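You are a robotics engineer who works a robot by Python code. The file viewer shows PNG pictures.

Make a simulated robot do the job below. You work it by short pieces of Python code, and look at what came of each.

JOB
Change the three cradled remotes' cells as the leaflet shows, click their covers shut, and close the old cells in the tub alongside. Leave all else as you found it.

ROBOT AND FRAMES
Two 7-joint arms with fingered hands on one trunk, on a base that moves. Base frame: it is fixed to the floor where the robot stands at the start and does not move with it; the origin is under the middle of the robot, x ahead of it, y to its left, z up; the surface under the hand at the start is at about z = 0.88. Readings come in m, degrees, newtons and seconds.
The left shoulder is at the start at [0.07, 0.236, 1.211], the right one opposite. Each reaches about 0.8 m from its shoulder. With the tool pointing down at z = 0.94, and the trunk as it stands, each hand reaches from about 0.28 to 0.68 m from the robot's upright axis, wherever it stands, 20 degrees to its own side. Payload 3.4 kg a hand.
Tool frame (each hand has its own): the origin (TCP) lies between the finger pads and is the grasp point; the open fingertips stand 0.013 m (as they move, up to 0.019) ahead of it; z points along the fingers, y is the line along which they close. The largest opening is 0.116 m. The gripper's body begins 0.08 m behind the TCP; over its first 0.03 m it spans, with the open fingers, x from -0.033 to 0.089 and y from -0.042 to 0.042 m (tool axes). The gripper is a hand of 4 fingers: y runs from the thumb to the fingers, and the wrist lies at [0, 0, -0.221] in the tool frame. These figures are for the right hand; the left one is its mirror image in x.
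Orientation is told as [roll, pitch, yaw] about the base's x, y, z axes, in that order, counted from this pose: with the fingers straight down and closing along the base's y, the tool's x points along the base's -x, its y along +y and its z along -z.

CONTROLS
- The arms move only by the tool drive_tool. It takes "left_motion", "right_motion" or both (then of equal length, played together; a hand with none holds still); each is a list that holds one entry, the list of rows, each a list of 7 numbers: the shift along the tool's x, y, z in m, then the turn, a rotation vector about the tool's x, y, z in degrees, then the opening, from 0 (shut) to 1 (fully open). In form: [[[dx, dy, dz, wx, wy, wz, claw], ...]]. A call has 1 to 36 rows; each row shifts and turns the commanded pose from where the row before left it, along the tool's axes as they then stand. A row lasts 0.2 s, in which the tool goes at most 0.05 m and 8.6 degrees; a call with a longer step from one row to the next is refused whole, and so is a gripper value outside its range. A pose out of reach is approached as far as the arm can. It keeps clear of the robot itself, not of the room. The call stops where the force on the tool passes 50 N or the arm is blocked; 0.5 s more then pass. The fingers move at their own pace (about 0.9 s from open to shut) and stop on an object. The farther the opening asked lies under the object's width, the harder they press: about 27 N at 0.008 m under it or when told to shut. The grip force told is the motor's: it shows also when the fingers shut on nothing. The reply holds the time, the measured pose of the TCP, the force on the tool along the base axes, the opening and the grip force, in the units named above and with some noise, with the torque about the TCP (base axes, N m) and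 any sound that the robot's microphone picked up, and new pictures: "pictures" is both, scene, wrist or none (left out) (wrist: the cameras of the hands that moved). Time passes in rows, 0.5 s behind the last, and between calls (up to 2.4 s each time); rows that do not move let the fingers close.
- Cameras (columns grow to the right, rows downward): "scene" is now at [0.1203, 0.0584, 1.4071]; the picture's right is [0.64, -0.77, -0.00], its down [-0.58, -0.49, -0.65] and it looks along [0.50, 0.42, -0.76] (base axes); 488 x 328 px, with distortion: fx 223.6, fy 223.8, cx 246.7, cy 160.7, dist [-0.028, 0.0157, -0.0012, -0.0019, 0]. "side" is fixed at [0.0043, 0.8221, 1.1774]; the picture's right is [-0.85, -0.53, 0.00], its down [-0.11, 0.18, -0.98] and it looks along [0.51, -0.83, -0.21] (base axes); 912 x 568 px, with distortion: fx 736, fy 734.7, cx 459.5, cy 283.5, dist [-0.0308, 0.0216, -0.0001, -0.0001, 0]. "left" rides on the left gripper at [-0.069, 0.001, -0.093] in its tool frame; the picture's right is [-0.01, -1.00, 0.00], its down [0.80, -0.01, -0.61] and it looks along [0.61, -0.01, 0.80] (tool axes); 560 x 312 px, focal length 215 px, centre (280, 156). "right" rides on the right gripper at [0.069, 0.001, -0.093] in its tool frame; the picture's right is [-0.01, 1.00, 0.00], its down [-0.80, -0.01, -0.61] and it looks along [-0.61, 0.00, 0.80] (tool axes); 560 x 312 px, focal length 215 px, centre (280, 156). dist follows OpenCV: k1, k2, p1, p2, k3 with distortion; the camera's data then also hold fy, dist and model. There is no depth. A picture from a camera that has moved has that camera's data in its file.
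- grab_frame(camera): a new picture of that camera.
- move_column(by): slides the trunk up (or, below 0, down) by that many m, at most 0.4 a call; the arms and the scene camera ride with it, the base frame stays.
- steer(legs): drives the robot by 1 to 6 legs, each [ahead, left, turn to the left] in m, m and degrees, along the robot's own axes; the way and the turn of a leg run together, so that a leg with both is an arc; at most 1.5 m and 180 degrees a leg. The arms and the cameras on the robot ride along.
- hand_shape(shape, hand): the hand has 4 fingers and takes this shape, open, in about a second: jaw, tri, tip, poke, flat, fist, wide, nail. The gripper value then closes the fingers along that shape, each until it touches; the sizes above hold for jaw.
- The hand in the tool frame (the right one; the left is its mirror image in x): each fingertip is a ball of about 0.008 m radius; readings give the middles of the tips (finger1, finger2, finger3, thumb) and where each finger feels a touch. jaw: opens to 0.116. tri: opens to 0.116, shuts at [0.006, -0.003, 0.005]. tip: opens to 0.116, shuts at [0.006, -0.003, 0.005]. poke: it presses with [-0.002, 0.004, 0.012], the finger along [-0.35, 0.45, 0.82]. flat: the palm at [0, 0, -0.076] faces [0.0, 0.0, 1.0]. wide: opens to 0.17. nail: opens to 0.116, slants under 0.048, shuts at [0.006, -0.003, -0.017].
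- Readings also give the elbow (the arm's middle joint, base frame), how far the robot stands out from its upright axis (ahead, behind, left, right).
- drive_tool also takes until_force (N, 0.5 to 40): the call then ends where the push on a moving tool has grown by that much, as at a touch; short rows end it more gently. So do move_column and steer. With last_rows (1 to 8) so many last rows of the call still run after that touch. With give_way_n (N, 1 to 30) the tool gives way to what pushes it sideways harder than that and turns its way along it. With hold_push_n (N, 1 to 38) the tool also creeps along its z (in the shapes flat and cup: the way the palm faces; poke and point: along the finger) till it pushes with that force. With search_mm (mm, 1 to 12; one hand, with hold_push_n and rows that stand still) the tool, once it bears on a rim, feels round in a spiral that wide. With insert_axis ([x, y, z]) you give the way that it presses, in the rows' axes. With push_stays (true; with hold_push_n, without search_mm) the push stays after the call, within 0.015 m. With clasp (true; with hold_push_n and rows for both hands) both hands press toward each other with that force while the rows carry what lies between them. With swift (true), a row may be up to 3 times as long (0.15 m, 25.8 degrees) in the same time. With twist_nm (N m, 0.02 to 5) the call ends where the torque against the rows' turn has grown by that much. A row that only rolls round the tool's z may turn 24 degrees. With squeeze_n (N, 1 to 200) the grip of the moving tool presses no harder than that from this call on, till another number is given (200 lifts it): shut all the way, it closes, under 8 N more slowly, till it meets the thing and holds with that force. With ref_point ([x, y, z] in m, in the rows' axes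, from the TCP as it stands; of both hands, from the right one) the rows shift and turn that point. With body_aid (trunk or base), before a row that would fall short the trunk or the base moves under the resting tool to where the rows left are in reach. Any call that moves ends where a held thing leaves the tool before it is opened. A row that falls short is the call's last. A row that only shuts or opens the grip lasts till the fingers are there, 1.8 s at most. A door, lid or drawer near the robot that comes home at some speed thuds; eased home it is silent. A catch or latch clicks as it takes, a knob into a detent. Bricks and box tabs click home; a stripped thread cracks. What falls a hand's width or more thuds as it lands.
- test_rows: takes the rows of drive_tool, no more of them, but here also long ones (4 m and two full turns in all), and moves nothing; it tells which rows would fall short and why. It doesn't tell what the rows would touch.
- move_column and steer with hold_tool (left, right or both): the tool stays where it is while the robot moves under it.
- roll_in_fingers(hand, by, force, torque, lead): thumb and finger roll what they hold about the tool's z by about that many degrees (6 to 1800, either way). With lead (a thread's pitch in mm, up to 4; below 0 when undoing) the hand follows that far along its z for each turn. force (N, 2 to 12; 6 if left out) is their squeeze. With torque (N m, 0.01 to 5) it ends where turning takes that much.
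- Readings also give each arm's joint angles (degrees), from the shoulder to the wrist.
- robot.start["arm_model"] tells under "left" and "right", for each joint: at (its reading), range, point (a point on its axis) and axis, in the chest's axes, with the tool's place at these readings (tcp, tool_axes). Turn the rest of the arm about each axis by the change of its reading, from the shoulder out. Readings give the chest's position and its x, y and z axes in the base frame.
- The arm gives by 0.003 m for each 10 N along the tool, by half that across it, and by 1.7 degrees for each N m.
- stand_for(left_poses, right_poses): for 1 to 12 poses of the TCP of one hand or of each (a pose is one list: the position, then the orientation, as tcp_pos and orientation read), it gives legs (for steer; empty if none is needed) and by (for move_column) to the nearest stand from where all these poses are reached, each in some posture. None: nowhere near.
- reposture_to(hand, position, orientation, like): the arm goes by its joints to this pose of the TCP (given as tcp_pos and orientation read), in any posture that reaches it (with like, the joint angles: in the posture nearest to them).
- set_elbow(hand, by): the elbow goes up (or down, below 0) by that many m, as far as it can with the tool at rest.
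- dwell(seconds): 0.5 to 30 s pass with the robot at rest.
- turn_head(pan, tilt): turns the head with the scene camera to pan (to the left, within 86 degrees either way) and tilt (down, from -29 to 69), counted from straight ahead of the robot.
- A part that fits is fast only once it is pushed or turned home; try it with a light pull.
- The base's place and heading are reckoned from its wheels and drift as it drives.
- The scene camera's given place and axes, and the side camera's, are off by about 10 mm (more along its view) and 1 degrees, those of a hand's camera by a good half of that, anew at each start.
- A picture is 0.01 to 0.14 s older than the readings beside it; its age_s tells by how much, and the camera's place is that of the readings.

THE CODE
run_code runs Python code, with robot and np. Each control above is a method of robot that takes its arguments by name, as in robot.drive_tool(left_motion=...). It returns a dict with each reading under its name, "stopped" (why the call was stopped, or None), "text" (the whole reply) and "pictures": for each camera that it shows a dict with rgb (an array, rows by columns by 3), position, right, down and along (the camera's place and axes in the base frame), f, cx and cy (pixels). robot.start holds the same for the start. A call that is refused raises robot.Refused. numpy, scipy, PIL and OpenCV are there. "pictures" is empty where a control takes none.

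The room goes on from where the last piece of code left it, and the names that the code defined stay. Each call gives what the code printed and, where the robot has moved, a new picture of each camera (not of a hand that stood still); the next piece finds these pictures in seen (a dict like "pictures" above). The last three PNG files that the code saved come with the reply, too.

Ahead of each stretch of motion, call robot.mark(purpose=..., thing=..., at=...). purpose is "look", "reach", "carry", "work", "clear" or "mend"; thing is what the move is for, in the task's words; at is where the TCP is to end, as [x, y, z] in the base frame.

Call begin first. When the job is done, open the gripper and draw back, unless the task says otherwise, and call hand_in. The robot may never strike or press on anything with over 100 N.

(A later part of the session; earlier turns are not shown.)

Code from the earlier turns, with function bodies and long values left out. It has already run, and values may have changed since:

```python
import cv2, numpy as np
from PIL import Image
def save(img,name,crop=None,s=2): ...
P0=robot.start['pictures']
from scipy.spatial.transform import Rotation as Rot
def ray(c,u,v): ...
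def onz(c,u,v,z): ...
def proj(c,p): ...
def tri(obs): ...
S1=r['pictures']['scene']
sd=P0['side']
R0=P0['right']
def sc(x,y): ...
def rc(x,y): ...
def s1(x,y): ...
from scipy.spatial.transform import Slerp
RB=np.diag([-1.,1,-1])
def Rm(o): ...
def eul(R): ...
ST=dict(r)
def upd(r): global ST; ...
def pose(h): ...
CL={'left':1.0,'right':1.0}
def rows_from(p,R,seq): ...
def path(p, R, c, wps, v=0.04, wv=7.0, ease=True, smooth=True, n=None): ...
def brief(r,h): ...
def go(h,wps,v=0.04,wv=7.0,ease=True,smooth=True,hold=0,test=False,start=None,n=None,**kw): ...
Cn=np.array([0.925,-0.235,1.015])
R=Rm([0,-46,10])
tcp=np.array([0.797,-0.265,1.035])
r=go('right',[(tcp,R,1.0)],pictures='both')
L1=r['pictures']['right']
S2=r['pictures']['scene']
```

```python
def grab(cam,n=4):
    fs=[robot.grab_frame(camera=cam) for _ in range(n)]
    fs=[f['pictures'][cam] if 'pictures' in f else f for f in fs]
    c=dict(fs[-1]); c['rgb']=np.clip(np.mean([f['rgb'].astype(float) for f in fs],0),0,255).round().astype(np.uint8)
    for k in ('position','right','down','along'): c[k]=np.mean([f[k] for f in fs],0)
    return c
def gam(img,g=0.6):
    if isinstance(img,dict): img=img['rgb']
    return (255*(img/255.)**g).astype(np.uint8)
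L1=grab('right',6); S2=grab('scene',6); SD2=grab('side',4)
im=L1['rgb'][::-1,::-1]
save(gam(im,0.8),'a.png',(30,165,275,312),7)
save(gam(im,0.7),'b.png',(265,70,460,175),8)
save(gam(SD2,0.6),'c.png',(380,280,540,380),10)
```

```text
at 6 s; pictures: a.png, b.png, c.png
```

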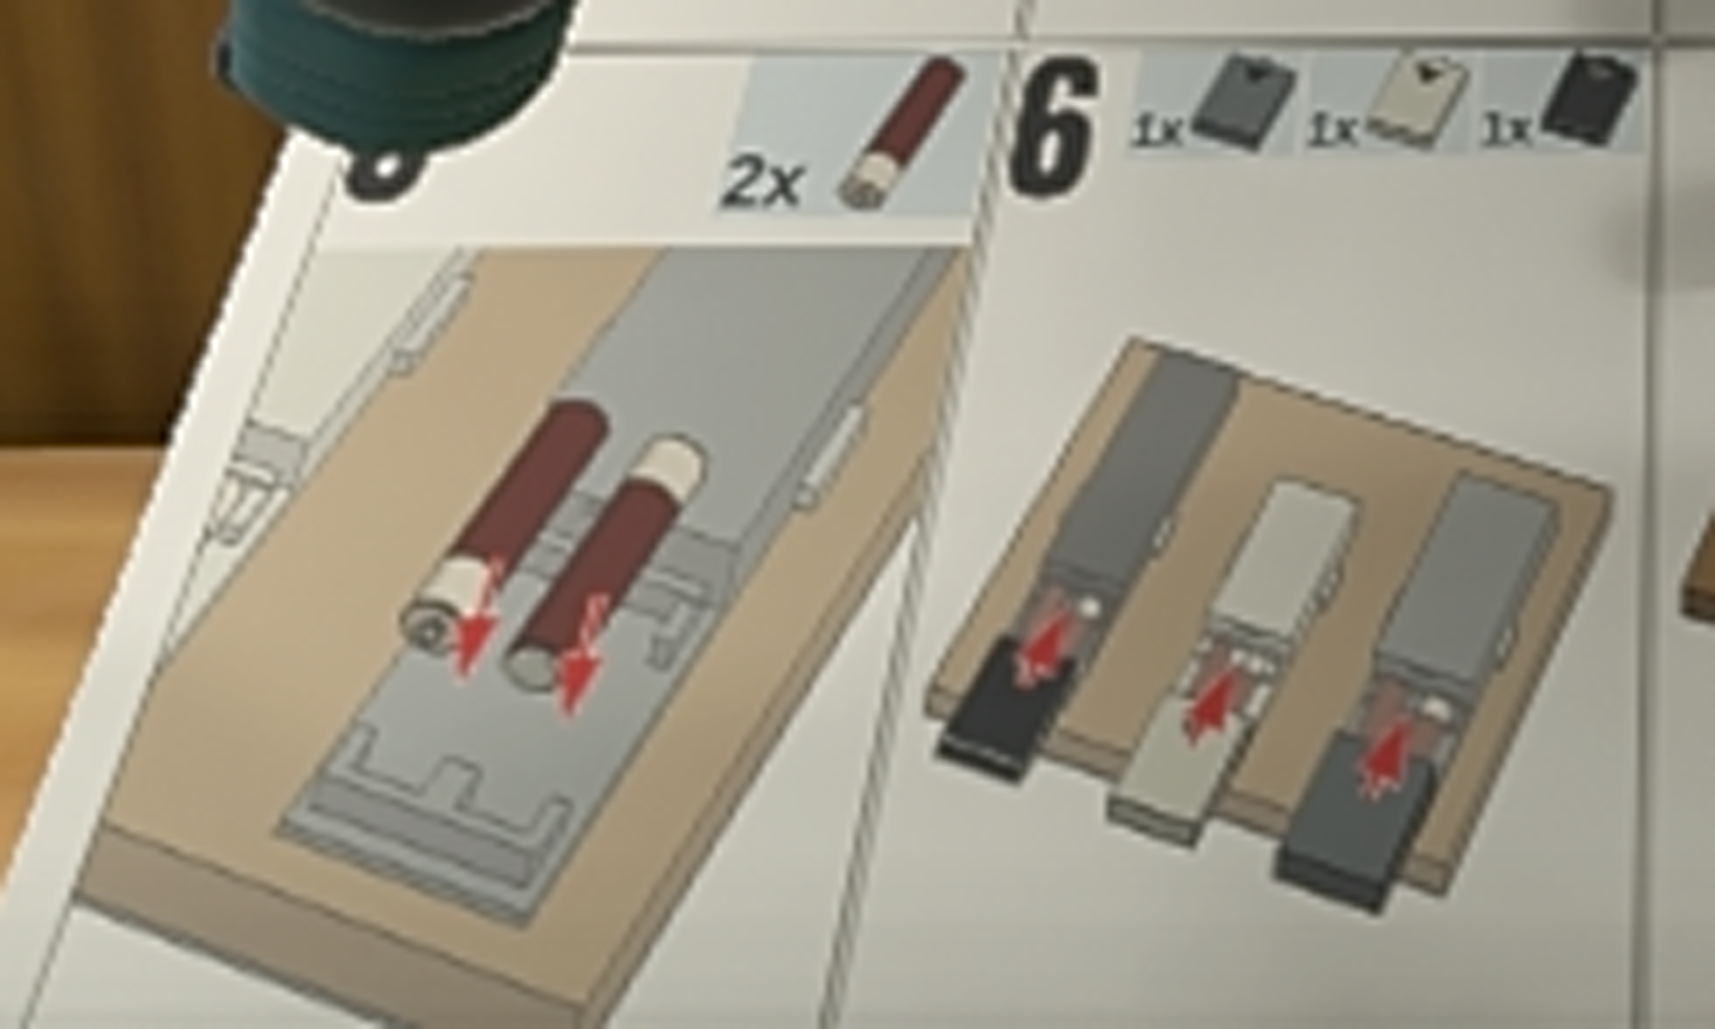

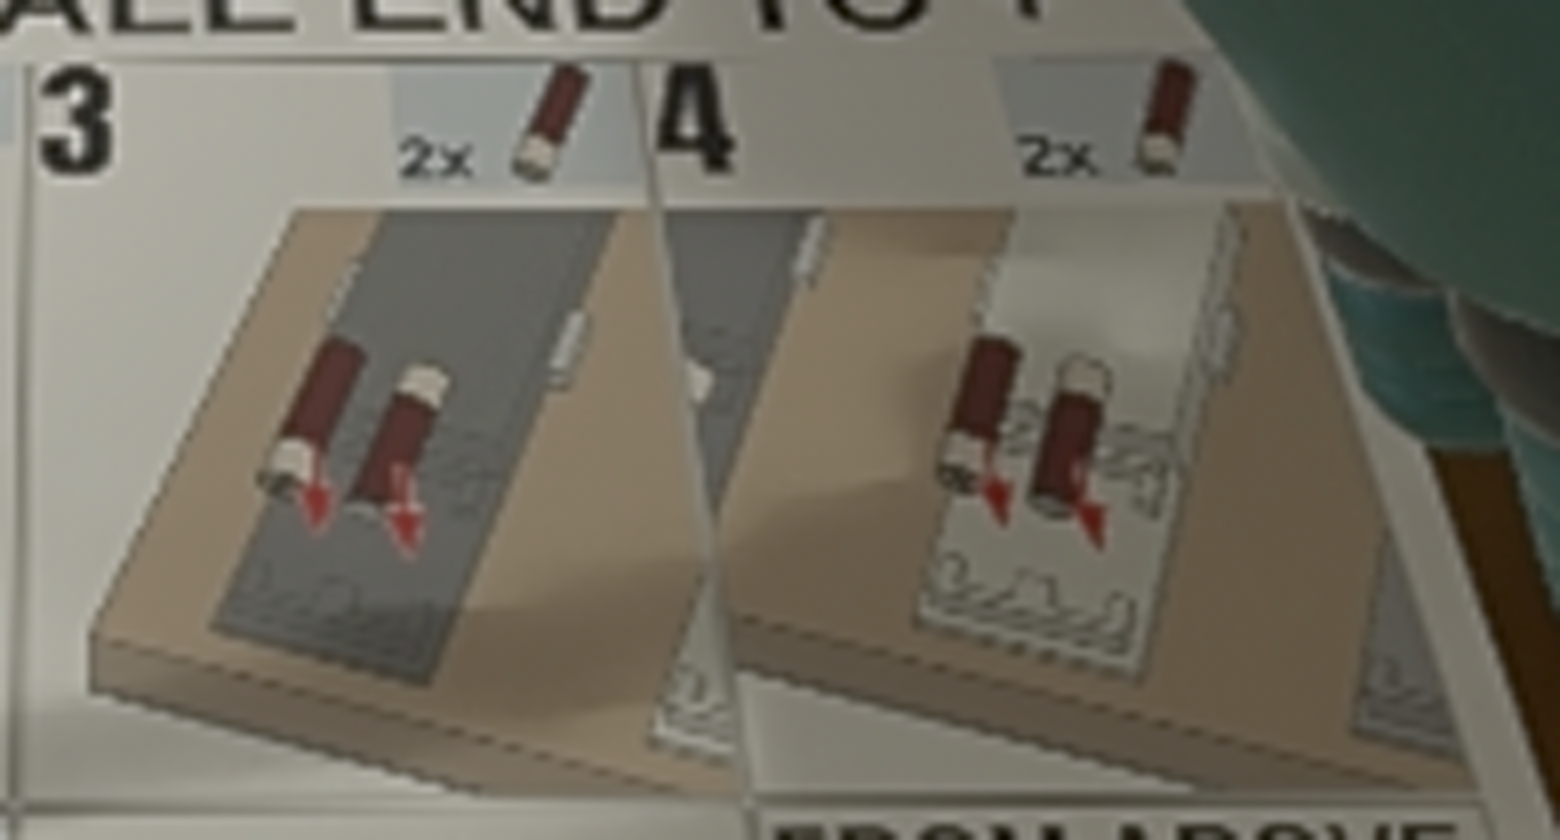

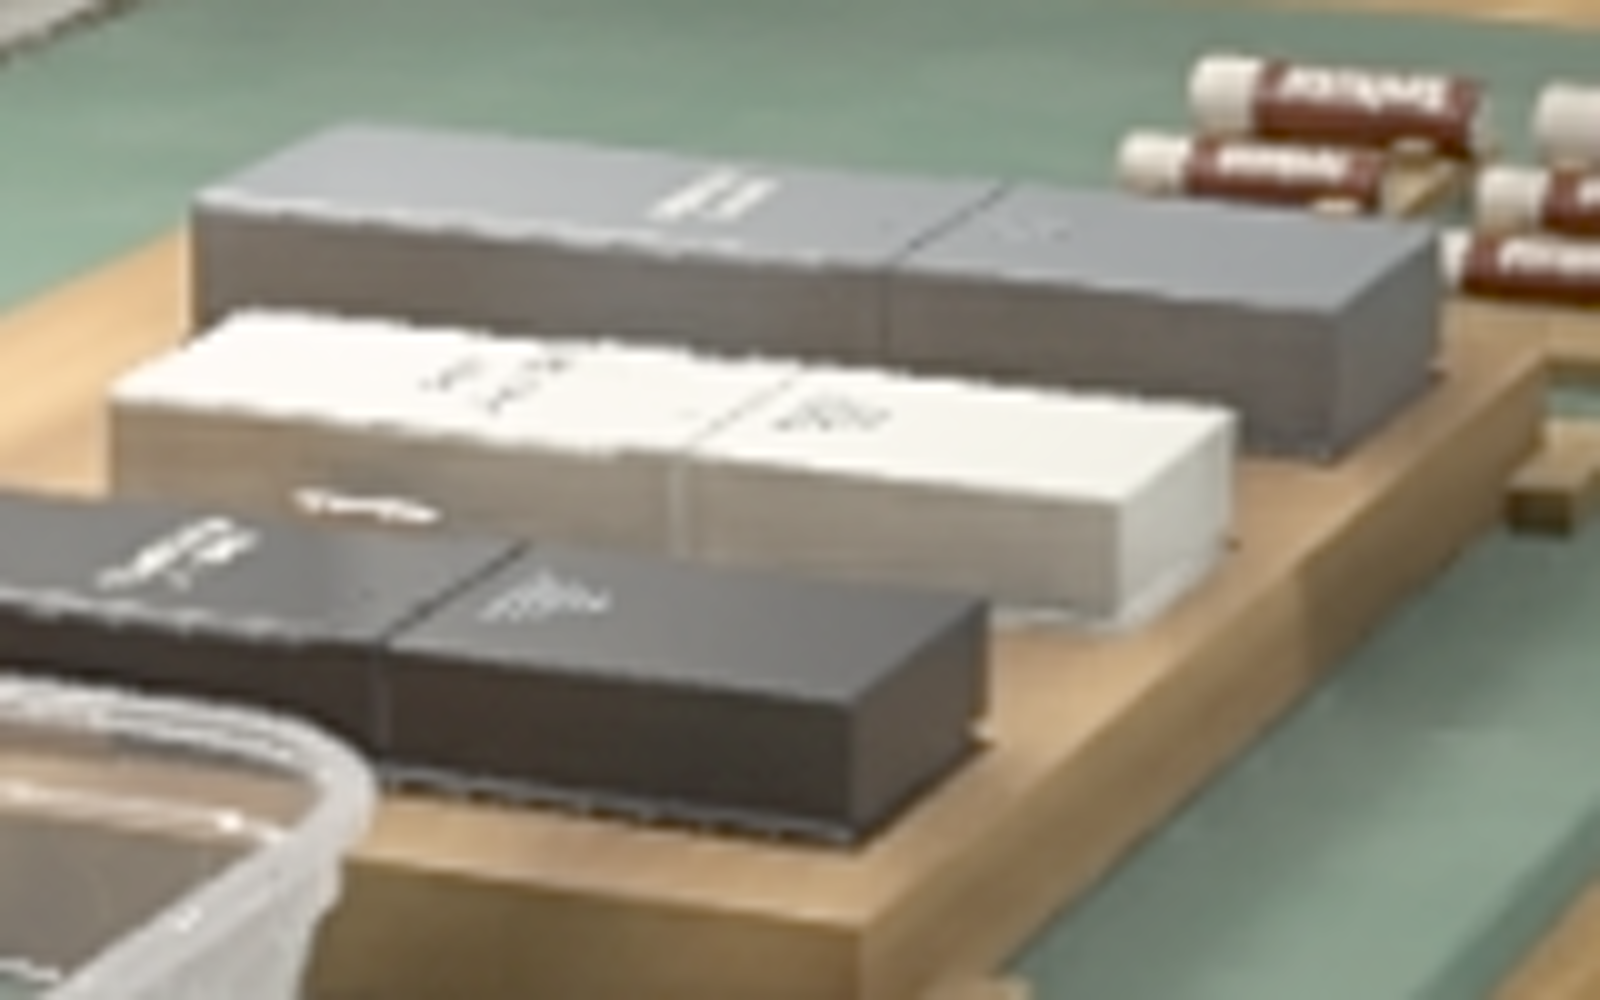

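```python
TH=np.radians(10.5); U=np.array([np.cos(TH),np.sin(TH),0]); V=np.array([-np.sin(TH),np.cos(TH),0]); Z=np.array([0,0,1.])
def B(u,v,z): return u*U+v*V+z*Z
def uvz(p): p=np.asarray(p); return np.stack([p@U,p@V,p[...,2]],-1)
def ortho(c,z,u0,u1,v0,v1,res,grid=0.01,g=0.7,lab=1):
    us=np.arange(u1,u0,-res); vs=np.arange(v1,v0,-res)
    uu,vv=np.meshgrid(us,vs,indexing='ij')
    pts=uu.reshape(-1,1)*U+vv.reshape(-1,1)*V+z*Z
    px=proj(c,pts).reshape(len(us),len(vs),2).astype(np.float32)
    im=cv2.remap(gam(c,g),px[...,0],px[...,1],cv2.INTER_CUBIC)
    if grid:
        ov=im.copy()
        for k in range(int(np.ceil(u0/grid)),int(np.floor(u1/grid))+1):
            y=int(round((u1-k*grid)/res)); cv2.line(ov,(0,y),(im.shape[1],y),(0,255,255),1)
        for k in range(int(np.ceil(v0/grid)),int(np.floor(v1/grid))+1):
            x=int(round((v1-k*grid)/res)); cv2.line(ov,(x,0),(x,im.shape[0]),(0,255,255),1)
        im=cv2.addWeighted(ov,0.3,im,0.7,0)
        for k in range(int(np.ceil(u0/grid)),int(np.floor(u1/grid))+1):
            if k%lab==0: cv2.putText(im,'%d'%round(k*grid*1000),(2,int((u1-k*grid)/res)-2),0,0.45,(255,255,0),1)
        for k in range(int(np.ceil(v0/grid)),int(np.floor(v1/grid))+1):
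            if k%lab==0: cv2.putText(im,'%d'%round(k*grid*1000),(int((v1-k*grid)/res)+2,12),0,0.45,(255,255,0),1)
    return im
def put(im,name): Image.fromarray(im).save(name)
put(ortho(S2,0.882,0.33,0.85,-0.62,0.45,0.00066,grid=0.05),'a.png')
put(ortho(R0,0.927,0.40,0.66,-0.2,0.1,0.0002,grid=0.01,lab=2),'b.png')
put(ortho(SD2,0.927,0.40,0.66,-0.2,0.1,0.0002,grid=0.01,lab=2),'c.png')
```

```text
at 6 s; pictures: a.png, b.png, c.png
```

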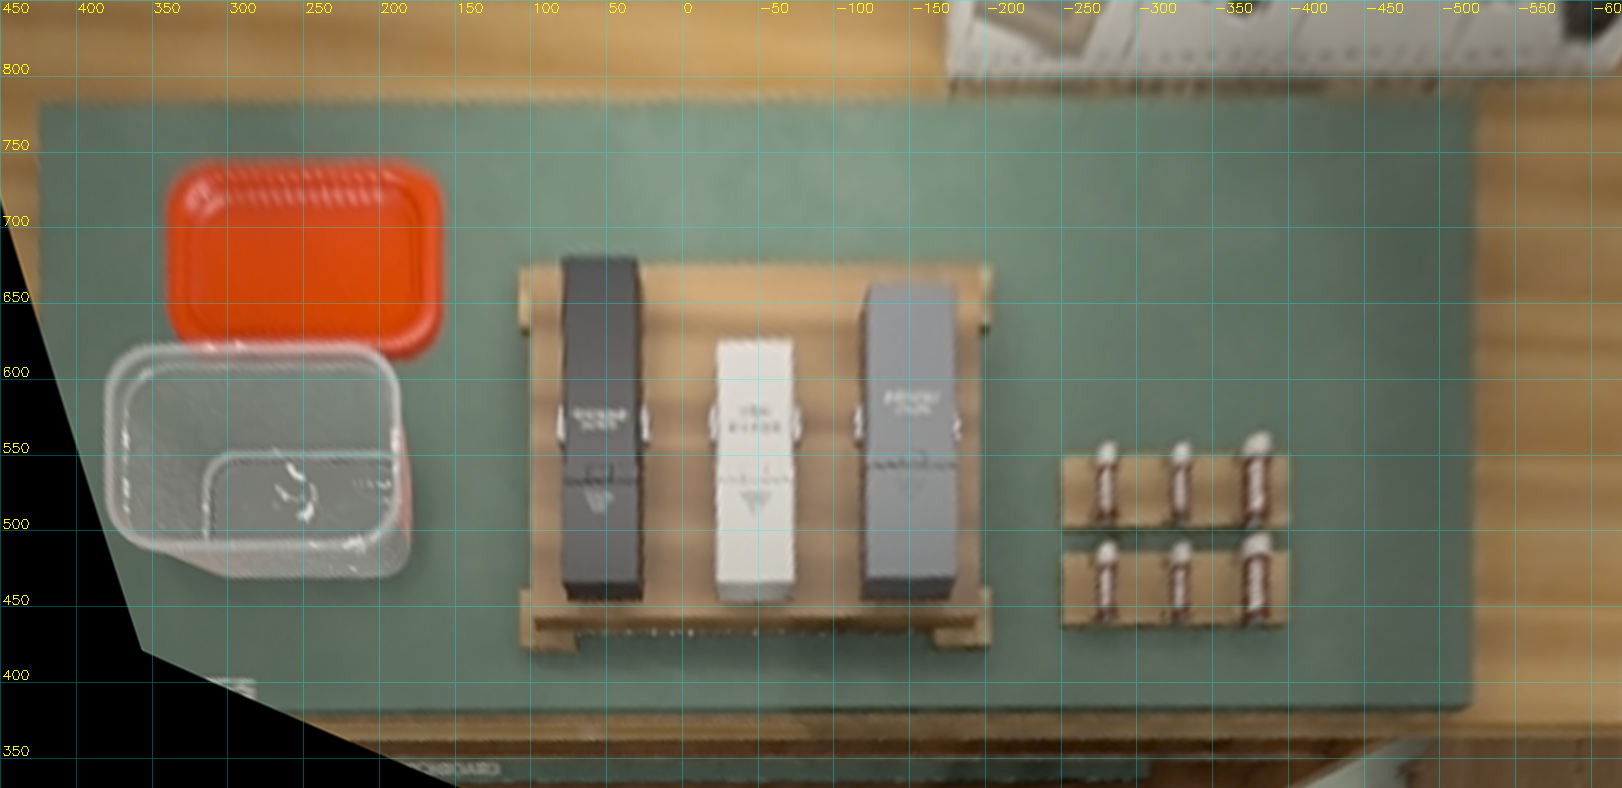

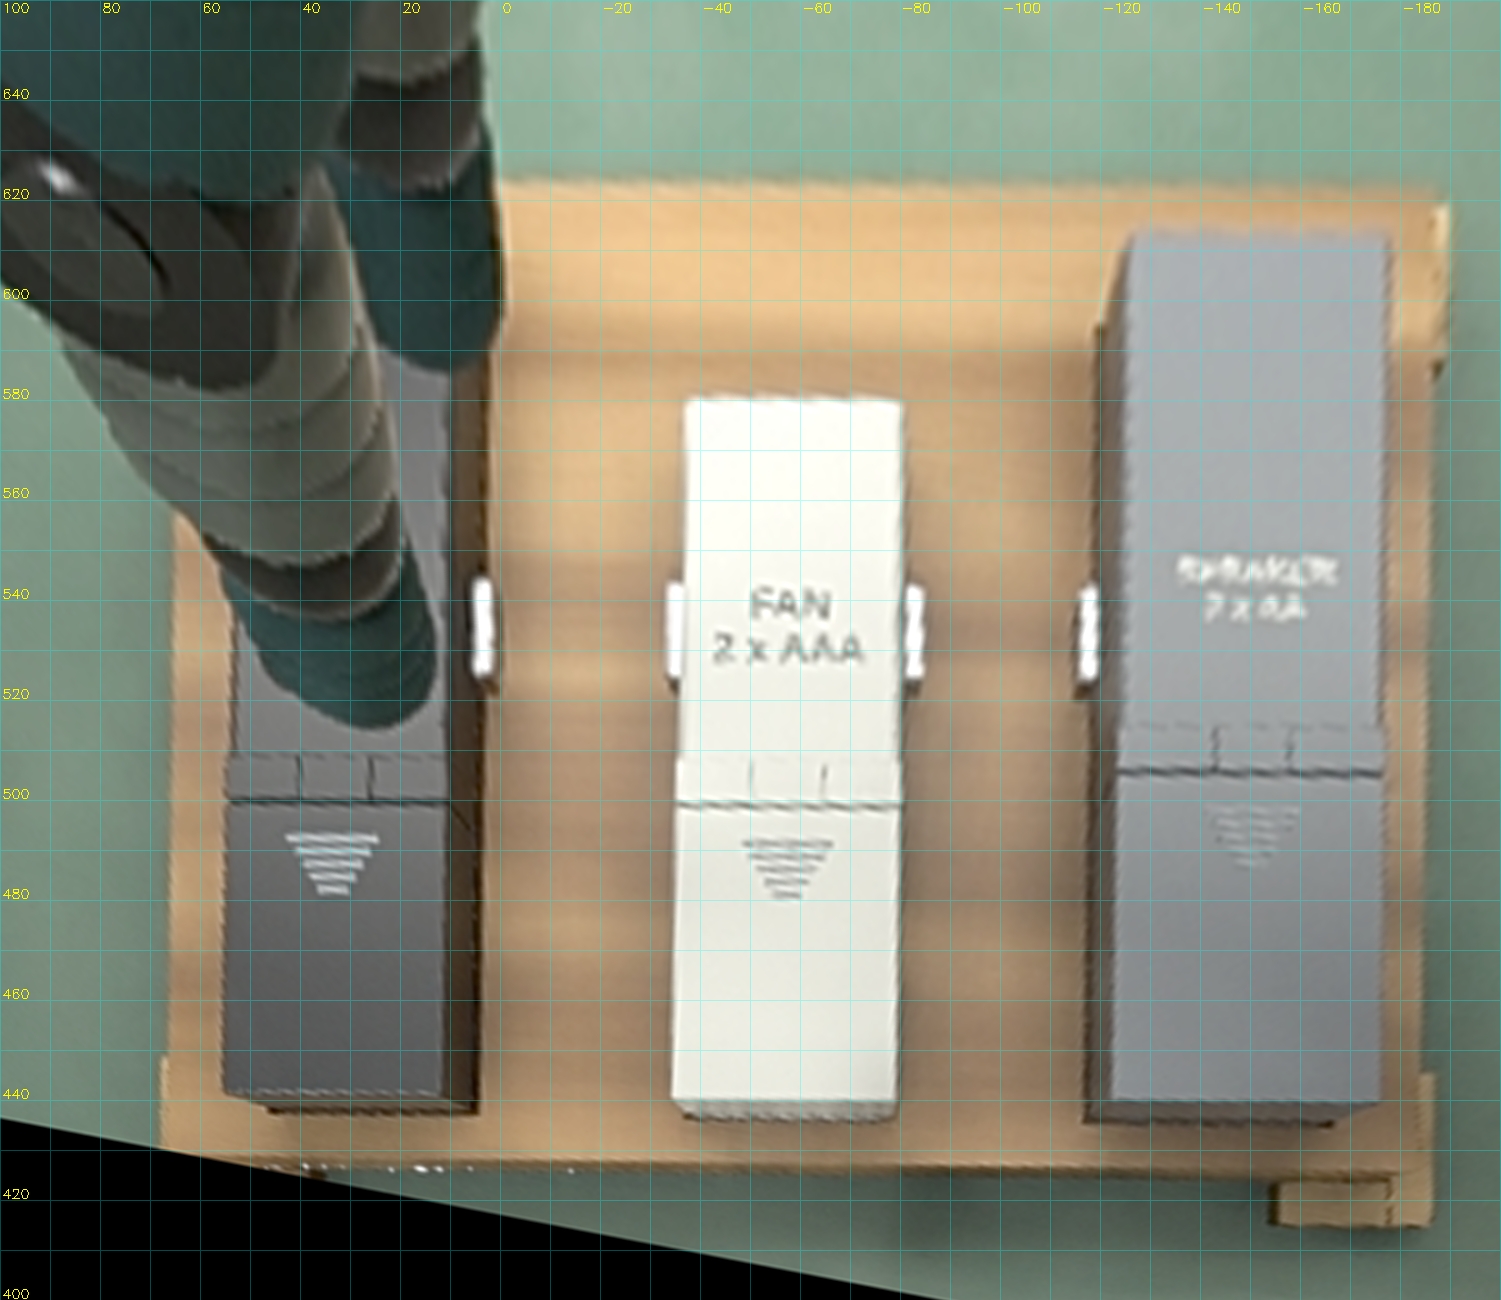

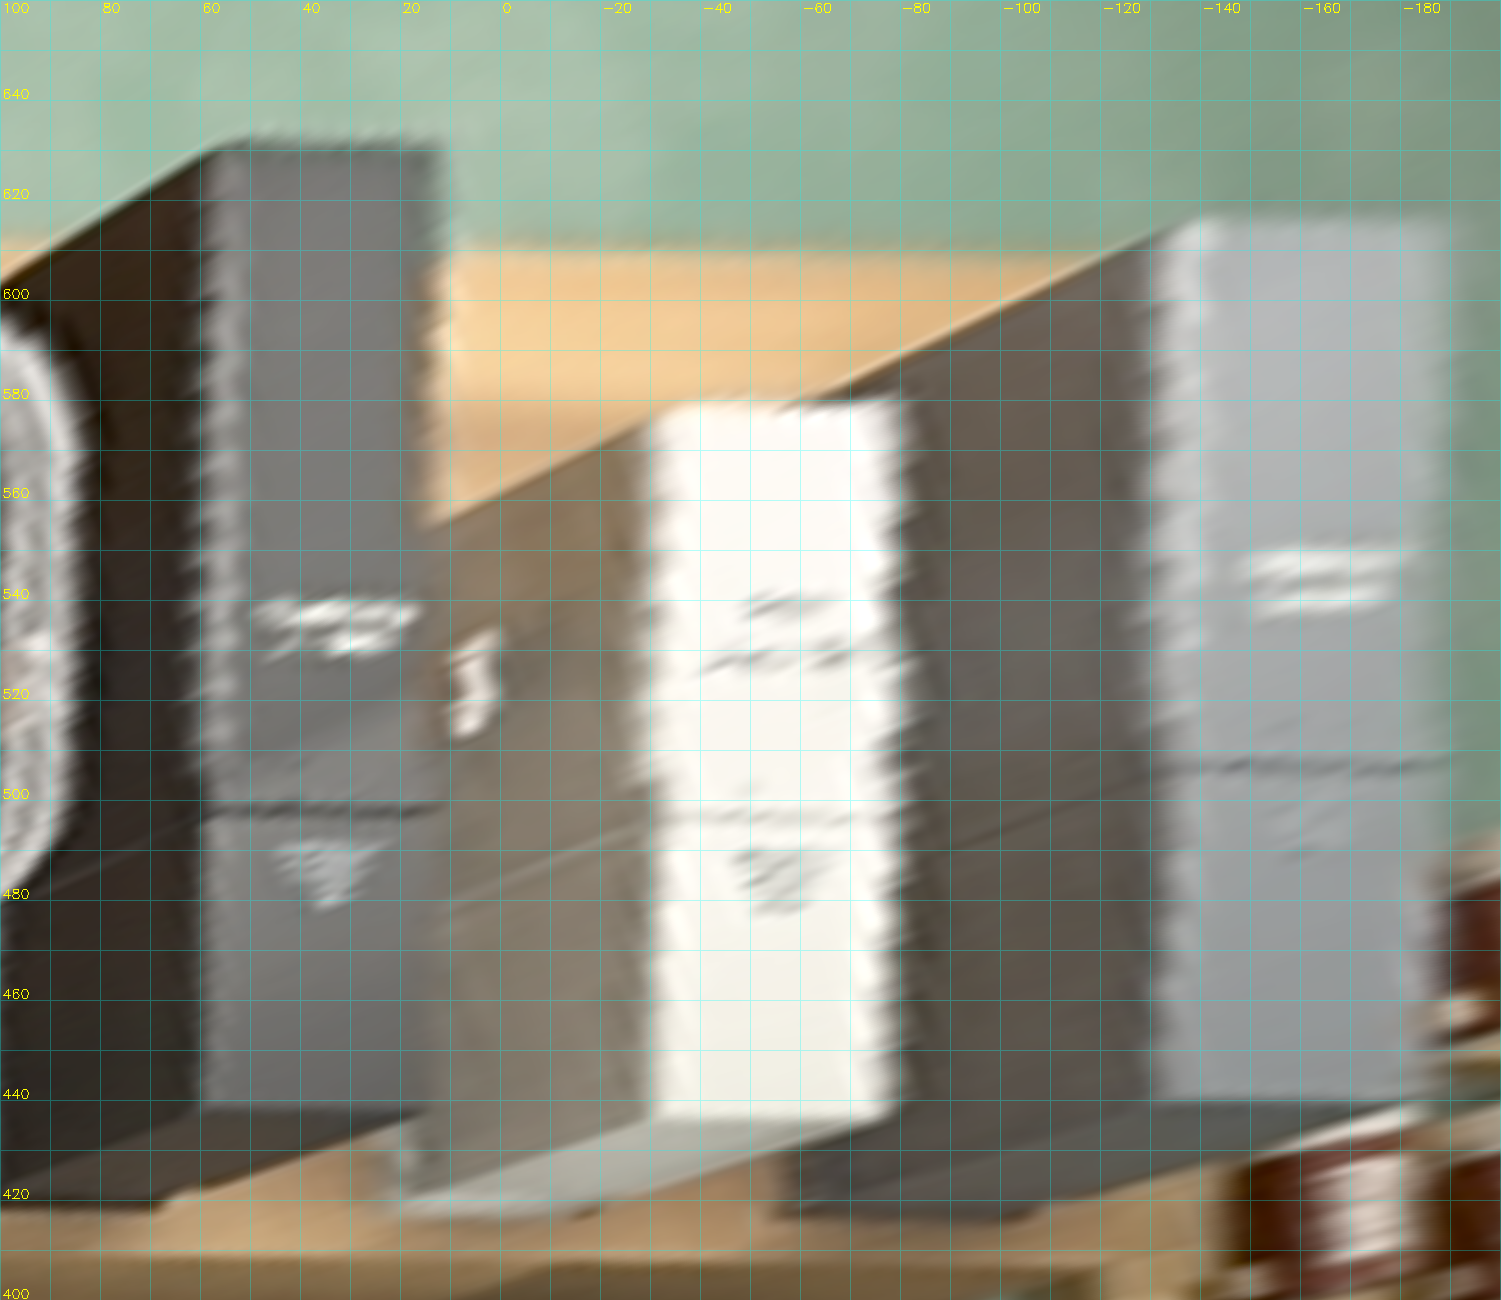

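```python
def overlay_tips(c,p,R,tips,s=4,crop=(0,0,560,312),g=0.6,rad=0.008):
    im=cv2.resize(gam(c,g)[crop[1]:crop[3],crop[0]:crop[2]],None,fx=s,fy=s,interpolation=cv2.INTER_CUBIC)
    for t in tips:
        w=p+R@np.array(t); d=w-c['position'];D=np.linalg.norm(d);d/=D
        a=np.cross(d,[0.3,0.5,0.8]);a/=np.linalg.norm(a);b=np.cross(d,a)
        for th in np.linspace(0,2*np.pi,40):
            q=(proj(c,w+rad*(a*np.cos(th)+b*np.sin(th)))-crop[:2]+0.5)*s
            cv2.circle(im,(int(q[0]),int(q[1])),1,(255,0,255),-1)
    return im
st=robot.start
p0,Rr0=np.array(st['right_tcp_pos']),Rm(st['right_orientation'])
print(Rr0.T@(R0['position']-p0),Rr0.T@R0['right'],Rr0.T@R0['down'],Rr0.T@R0['along'])
p1,Rr1=pose('right')
print(Rr1.T@(L1['position']-p1),Rr1.T@L1['right'],Rr1.T@L1['down'],Rr1.T@L1['along'])
put(overlay_tips(R0,p0,Rr0,st['right_fingertips'],s=5,crop=(110,90,440,220)),'a.png')
put(overlay_tips(L1,p1,Rr1,ST['right_fingertips'],s=3,crop=(20,90,540,220)),'b.png')
print(ST['right_fingertips'],ST['right_joint angles'])
def PP(u,v,z,yaw=10.5): return [*map(float,B(u,v,z)),0,0,yaw]
for name,rp,lp in [('park',[PP(0.59,v,0.895) for v in(-0.25,-0.33,-0.41)],None),('cov',[PP(u,v,0.925) for u in(0.40,0.47) for v in (0.033,-0.147)],None),('old',None,[PP(0.47,v,0.92) for v in (0.04,-0.16)]),('lid',None,[PP(0.675,0.25,0.89,100.5),PP(0.675,0.25,0.89,-79.5)])]:
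    kw={}
    if rp: kw['right_poses']=rp
    if lp: kw['left_poses']=lp
    print(name,robot.stand_for(**kw))
```

```text
[ 0.0692 -0.0005 -0.094 ] [-0.0077  1.     -0.0004] [-0.7942 -0.0065 -0.6075] [-0.6075 -0.0043  0.7943]
[ 0.068   0.0022 -0.0936] [-0.0092  0.9999  0.0018] [-0.7938 -0.0062 -0.6082] [-0.6083 -0.007   0.7938]
[[0.0197, 0.0936, -0.0133], [-0.0197, 0.0932, -0.0128], [-0.0182, -0.0935, -0.0133], [0.0194, -0.0929, -0.0128]] [79.5, 21.6, -59.9, 34.3, 64.1, -49.9, -91.9]
park {'stopped': None, 'text': 'legs: [[0.15, 0.0, 0.0]]\nby: 0.0', 'legs': [[0.15, 0.0, 0.0]], 'by': 0.0, 'pictures': {}}
cov {'stopped': None, 'text': 'legs: [[0.075, 0.075, 0.0]]\nby: 0.0', 'legs': [[0.075, 0.075, 0.0]], 'by': 0.0, 'pictures': {}}
old {'stopped': None, 'text': 'legs: [[0.075, -0.075, 0.0]]\nby: 0.0', 'legs': [[0.075, -0.075, 0.0]], 'by': 0.0, 'pictures': {}}
lid {'stopped': None, 'text': 'legs: [[0.15, 0.0, 0.0]]\nby: 0.0', 'legs': [[0.15, 0.0, 0.0]], 'by': 0.0, 'pictures': {}}
at 6 s; pictures: scene, side, a.png, b.png
```

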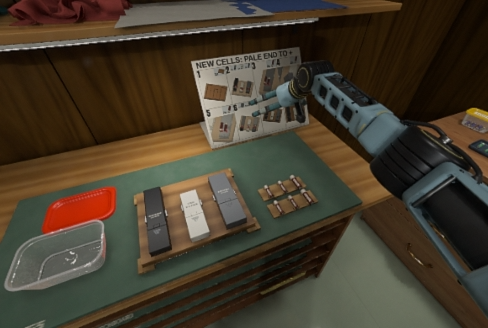

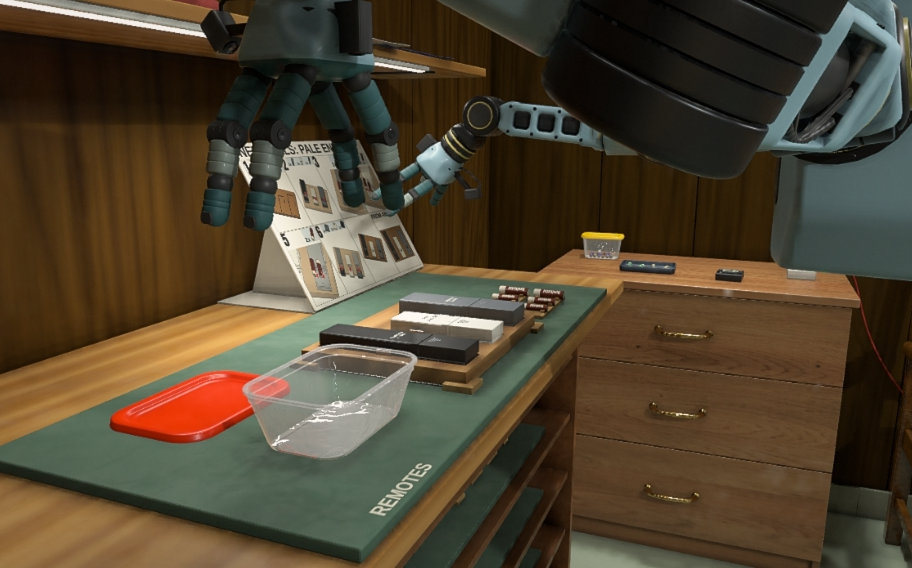

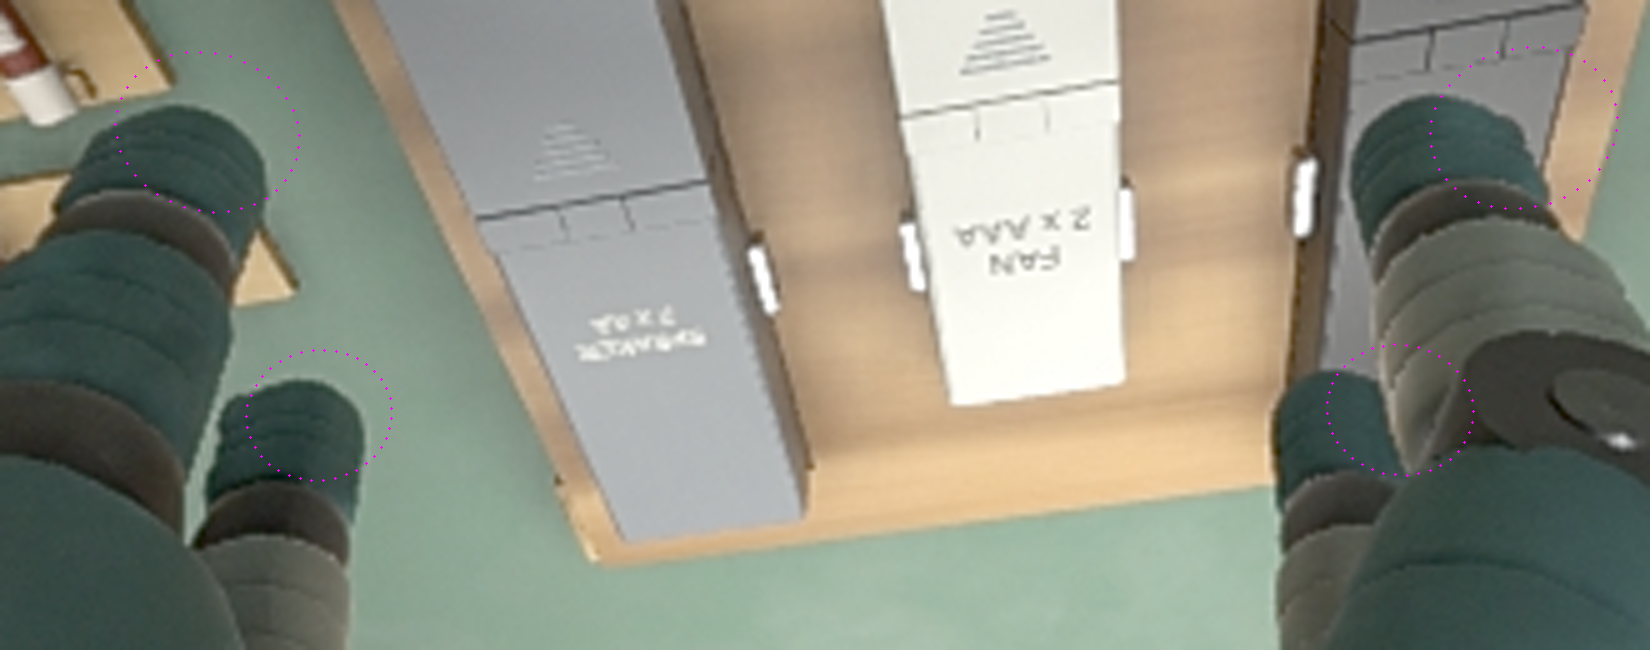

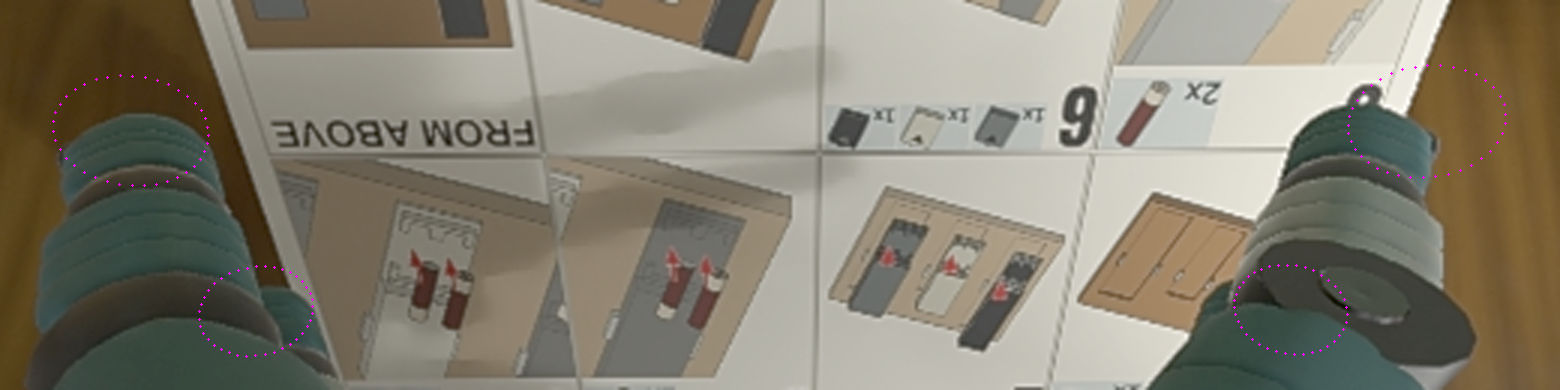

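```python
g=robot.grab_frame(camera='left'); print(g.keys(), g['text'] if 'text' in g else '')
LL=grab('left',4)
save(gam(LL,0.55),'a.png',(280,30,470,190),7)
save(gam(P0['scene'],0.5),'b.png',(160,180,400,328),6)
for v in (0.033,-0.057):
    R=Rm([0,0,10.5]); go('right',[(B(0.47,v,1.0),R,0.6),(B(0.47,v,0.925),R,0.6)],test=True)
go('right',[(B(0.59,-0.33,1.0),R,0.6),(B(0.59,-0.33,0.895),R,0.6)],test=True)
go('left',[(B(0.47,-0.15,1.0),R,0.6),(B(0.47,-0.15,0.92),R,0.6)],test=True)
```

```text
dict_keys(['stopped', 'text', 'taken', 'pictures']) taken
16 rows every row is in reach
right fingertips at the last pose, as now bent (base frame): [[0.423, 0.206, 0.937], [0.46, 0.213, 0.937], [0.494, 0.03, 0.937], [0.456, 0.023, 0.937]]
14 rows every row is in reach
right fingertips at the last pose, as now bent (base frame): [[0.439, 0.118, 0.937], [0.476, 0.124, 0.937], [0.51, -0.059, 0.936], [0.473, -0.065, 0.936]]
11 rows every row is in reach
right fingertips at the last pose, as now bent (base frame): [[0.606, -0.129, 0.907], [0.644, -0.122, 0.907], [0.677, -0.305, 0.907], [0.64, -0.312, 0.907]]
17 rows left hand would fall short: row 10, 11, 12, 13, 14, 15, 16 (row 10: joint 1, 2 at its end (1 is at the shoulder); short by 0.003 m and 0.0 degrees; another posture of the arm reaches the last pose; with body_aid the robot looks for a place from which the rows are in reach)
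left fingertips at the last pose, as now bent (base frame): [[0.495, 0.006, 0.915], [0.457, -0.001, 0.914], [0.481, -0.131, 0.914], [0.519, -0.124, 0.914]]
at 6 s; pictures: scene, side, a.png, b.png
```

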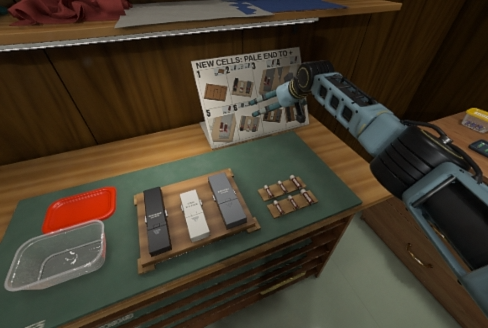

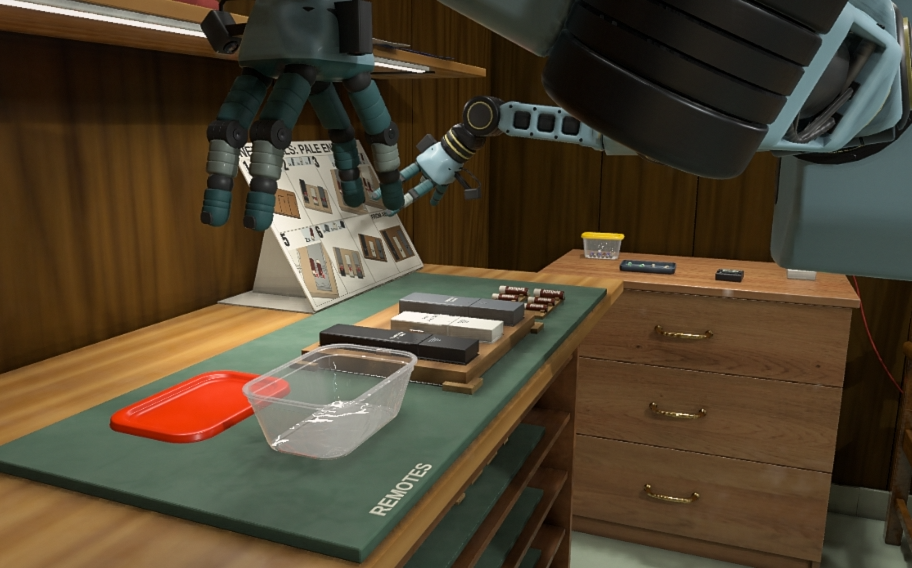

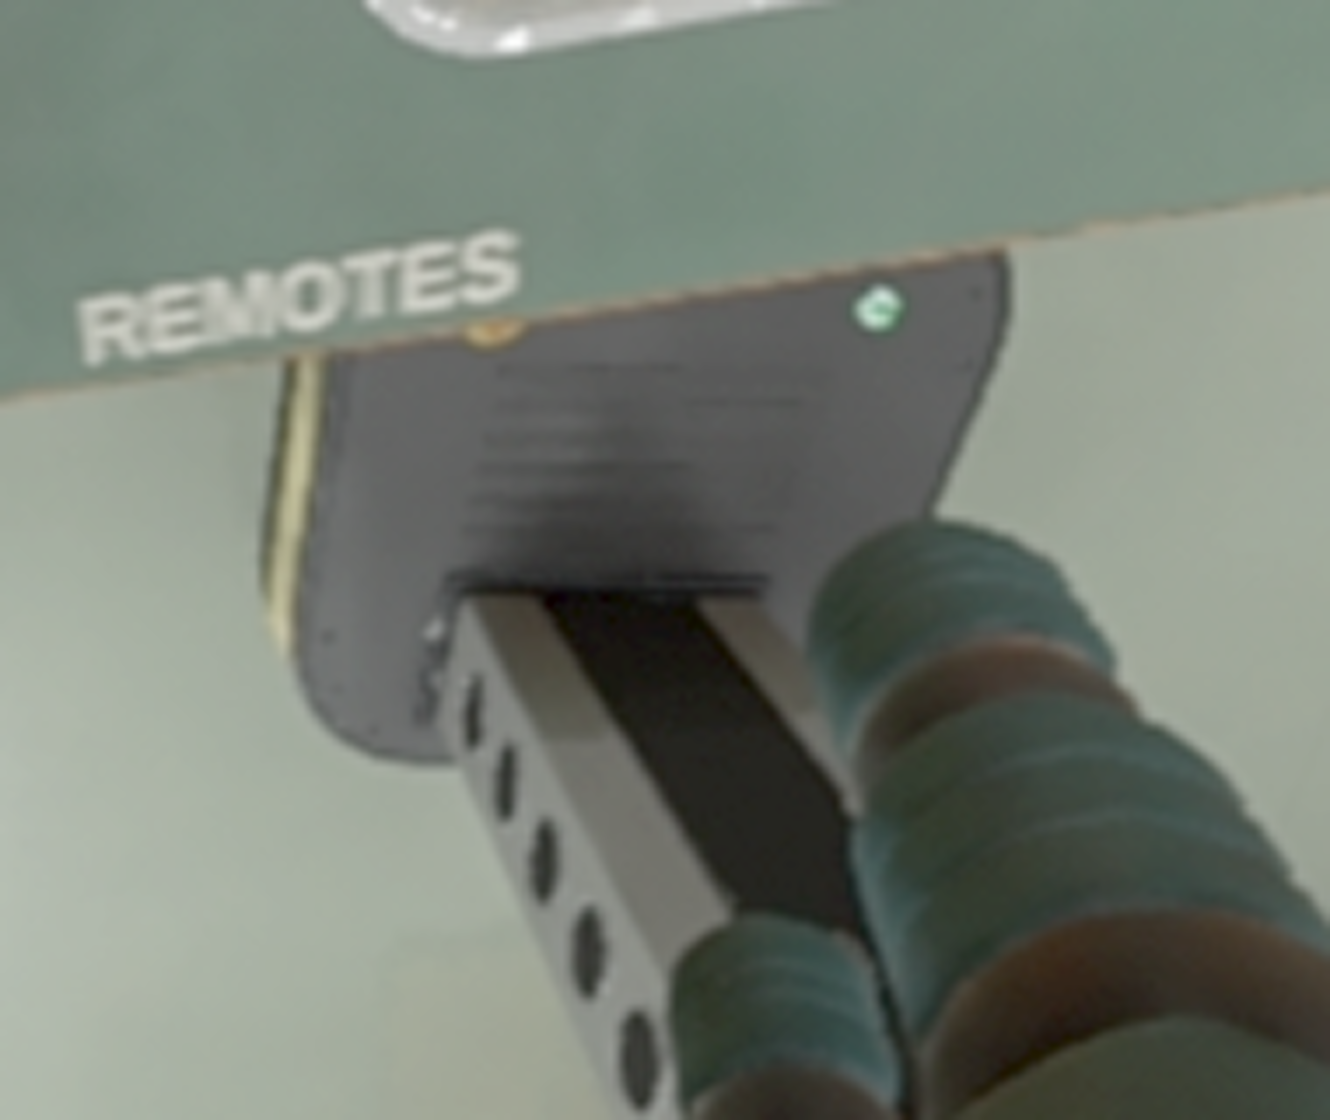

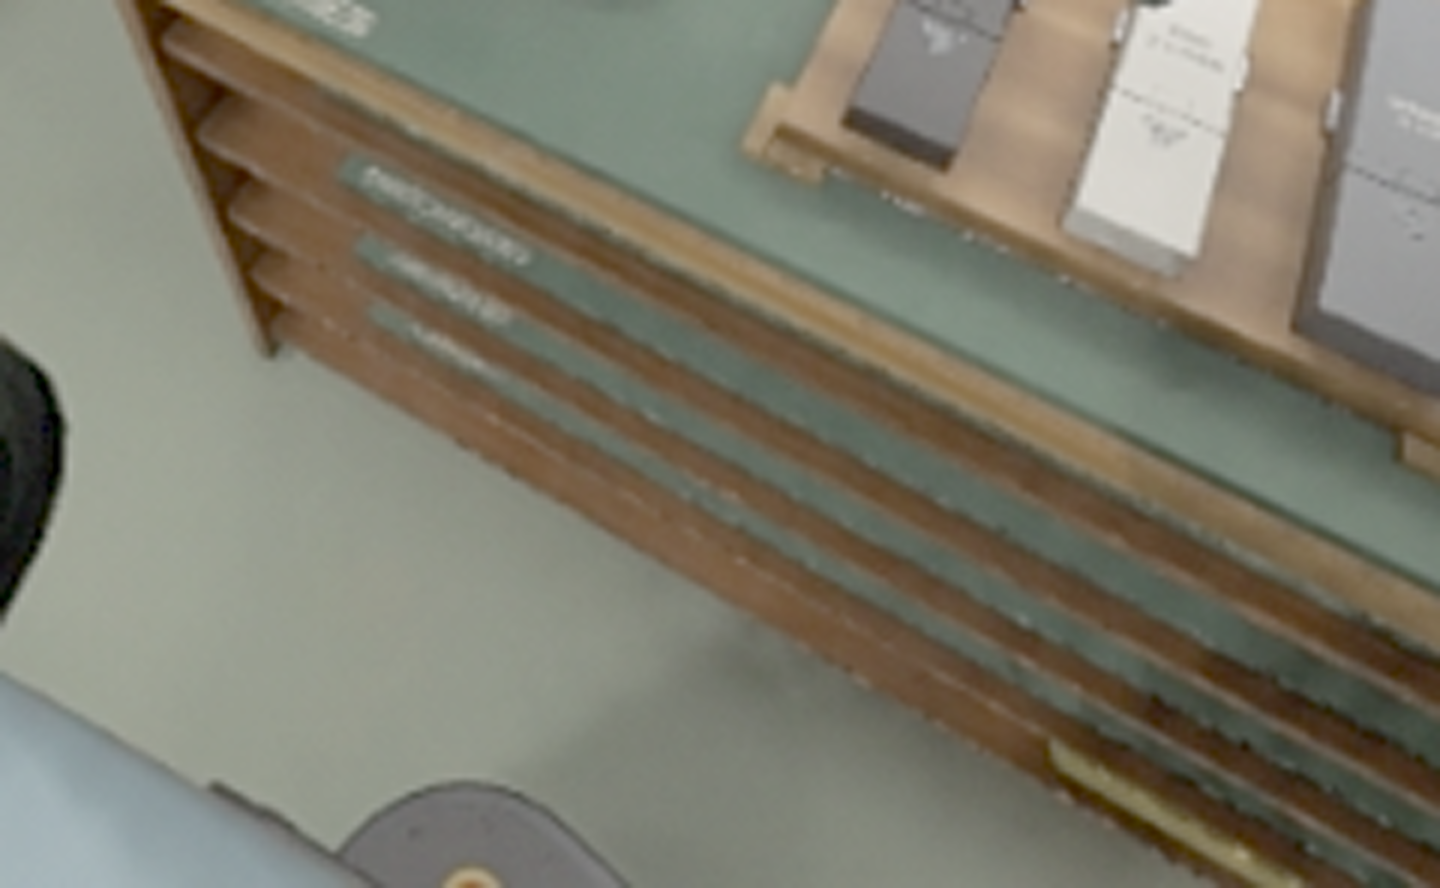

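```python
from scipy.optimize import least_squares
# nominal camera in the tool frame
def orth(r,a):
    a=np.array(a,float);a/=np.linalg.norm(a); r=np.array(r,float);r-=a*(r@a);r/=np.linalg.norm(r); return np.c_[r,np.cross(a,r),a]
CN={'right':(np.array([0.069,0.001,-0.093]),orth([-0.0085,1,0.0007],[-0.608,-0.0057,0.794]))}
pl,Rl=pose('left'); print(Rl.T@(LL['position']-pl),Rl.T@LL['right'],Rl.T@LL['along'])
CN['left']=(np.array([-0.069,0.001,-0.093]),orth(Rl.T@LL['right'],Rl.T@LL['along']))
CAL={'right':np.zeros(6),'left':np.zeros(6)}
def camT(h,x=None):
    x=CAL[h] if x is None else x
    t,C=CN[h]; return t+x[:3],Rot.from_rotvec(x[3:6]).as_matrix()@C
def mkcam(h,p,R,rgb=None,x=None):
    t,C=camT(h,x); W=R@C
    return dict(position=p+R@t,right=W[:,0],down=W[:,1],along=W[:,2],f=214.8,cx=CX,cy=CY,rgb=rgb,p=p,R=R,h=h)
CX,CY=279.5,155.5
def tool_of(h,c):
    t,C=CN[h]; W=orth(c['right'],c['along']); R=W@C.T; return c['position']-R@t,R
def px(s,crop,pts): return [((x/s-0.5)+crop[0],(y/s-0.5)+crop[1]) for x,y in pts]
tipobs=[]
for t,pts in [([0.019,-0.066,0.005],[(130,115),(180,105),(225,117),(255,148),(266,180)]),([-0.019,-0.066,0.005],[(260,386),(295,380),(335,390),(357,413),(364,440)]),
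  ([0.019,0.066,0.005],[(1352,165),(1365,125),(1395,103),(1435,95),(1480,103)]),([-0.019,0.066,0.005],[(1273,420),(1285,392),(1310,375),(1340,371),(1375,378)])]:
    tipobs+= [(np.array(t),q) for q in px(5,(110,90),pts)]
for t,pts in [([0.019,-0.0932,-0.013],[(95,122),(140,113),(180,120),(205,140)]),([0.019,0.0932,-0.013],[(1287,145),(1305,118),(1345,104),(1390,107)])]:
    tipobs+= [(np.array(t),q) for q in px(3,(20,90),pts)]
def tipres(h,x,obs,rad=0.008):
    c=mkcam(h,np.zeros(3),np.eye(3),x=x); out=[]
    for t,q in obs:
        o,d=ray(c,*q); out.append(np.linalg.norm(np.cross(t-o,d))-rad)
    return np.array(out)
for free in (0,1):
    f=lambda x:np.r_[tipres('right',x[:6],tipobs,0.008+free*x[6])/0.0003,x[:3]/0.005,x[3:6]/0.008,x[6]/0.001]
    s=least_squares(f,np.array([0.003,0.005,-0.003,0,0,0,0]));print(s.x,np.std(s.fun[:len(tipobs)])*0.3,np.sqrt(np.diag(np.linalg.inv(s.jac.T@s.jac))))
CAL['right']=s.x[:6]
```

```text
[-0.0683  0.0004 -0.093 ] [-0.0088 -1.      0.0015] [ 0.6084 -0.0042  0.7937]
[ 0.0049  0.0032 -0.0029 -0.0077  0.0096 -0.0025  0.    ] 0.2982344174142525 [0.0004 0.0008 0.0003 0.0043 0.0039 0.0026 0.001 ]
[ 0.0048  0.0031 -0.0033 -0.0083  0.01   -0.0028 -0.0003] 0.28179257972283395 [0.0004 0.0008 0.0004 0.0043 0.004  0.0026 0.0002]
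at 6 s; pictures: none, as the robot has not moved
```

```python
VIEWS=[]
def shot(h,n=6,name=None):
    fs=[robot.grab_frame(camera=h)['pictures'][h] for _ in range(n)]
    rgb=np.clip(np.mean([f['rgb'].astype(float) for f in fs],0),0,255).round().astype(np.uint8)
    ps=[tool_of(h,f) for f in fs]
    p=np.mean([a for a,b in ps],0); R=Rot.from_matrix(np.array([b for a,b in ps])).mean().as_matrix()
    c=mkcam(h,p,R,rgb); c['sd']=np.std([a for a,b in ps],0); c['name']=name; VIEWS.append(c)
    print('shot',len(VIEWS)-1,name,'uvz',uvz(p),'eul',eul(R),'sd',c['sd'])
    return c
def recal(c): 
    d=mkcam(c['h'],c['p'],c['R'],c['rgb']); c.update(d); return c
def YAW(a,pit=0,rol=0): return Rot.from_euler('z',a,degrees=True).as_matrix()@Rm([rol,pit,0])
p,R=tool_of('right',R0); V0=mkcam('right',(p+p0)/2,R,R0['rgb'])
robot.mark(purpose='reach',thing='cover of the grey remote',at=B(0.47,-0.147,0.92).tolist())
upd(robot.hand_shape(shape='jaw',hand='right'))
r=go('right',[(B(0.47,-0.143,0.985),YAW(10.3),0.75)])
V1=shot('right',8,'over grey')
put(ortho(V1,0.930,0.40,0.60,-0.27,0.0,0.0002,grid=0.01,lab=2),'a.png')
put(ortho(V0,0.930,0.40,0.60,-0.27,0.0,0.0002,grid=0.01,lab=2),'b.png')
save(gam(V1,0.7),'c.png',None,3)
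```

```text
t 10.8 stopped: None | pos [0.4872, -0.0567, 0.9836] ori [-0.1, -0.4, 10.1] F [-0.4, 0.7, -0.1] T [0.02, -0.01, -0.01] w 0.0889 gf 0.0
    right joints allow a turn about the tool's z of: [210.0, -130.0]
shot 0 over grey uvz [ 0.4688 -0.1456  0.9828] eul [-0.1709 -0.4328 10.0603] sd [0. 0. 0.]
at 11 s; pictures: scene, right, side, a.png, b.png, c.png
```

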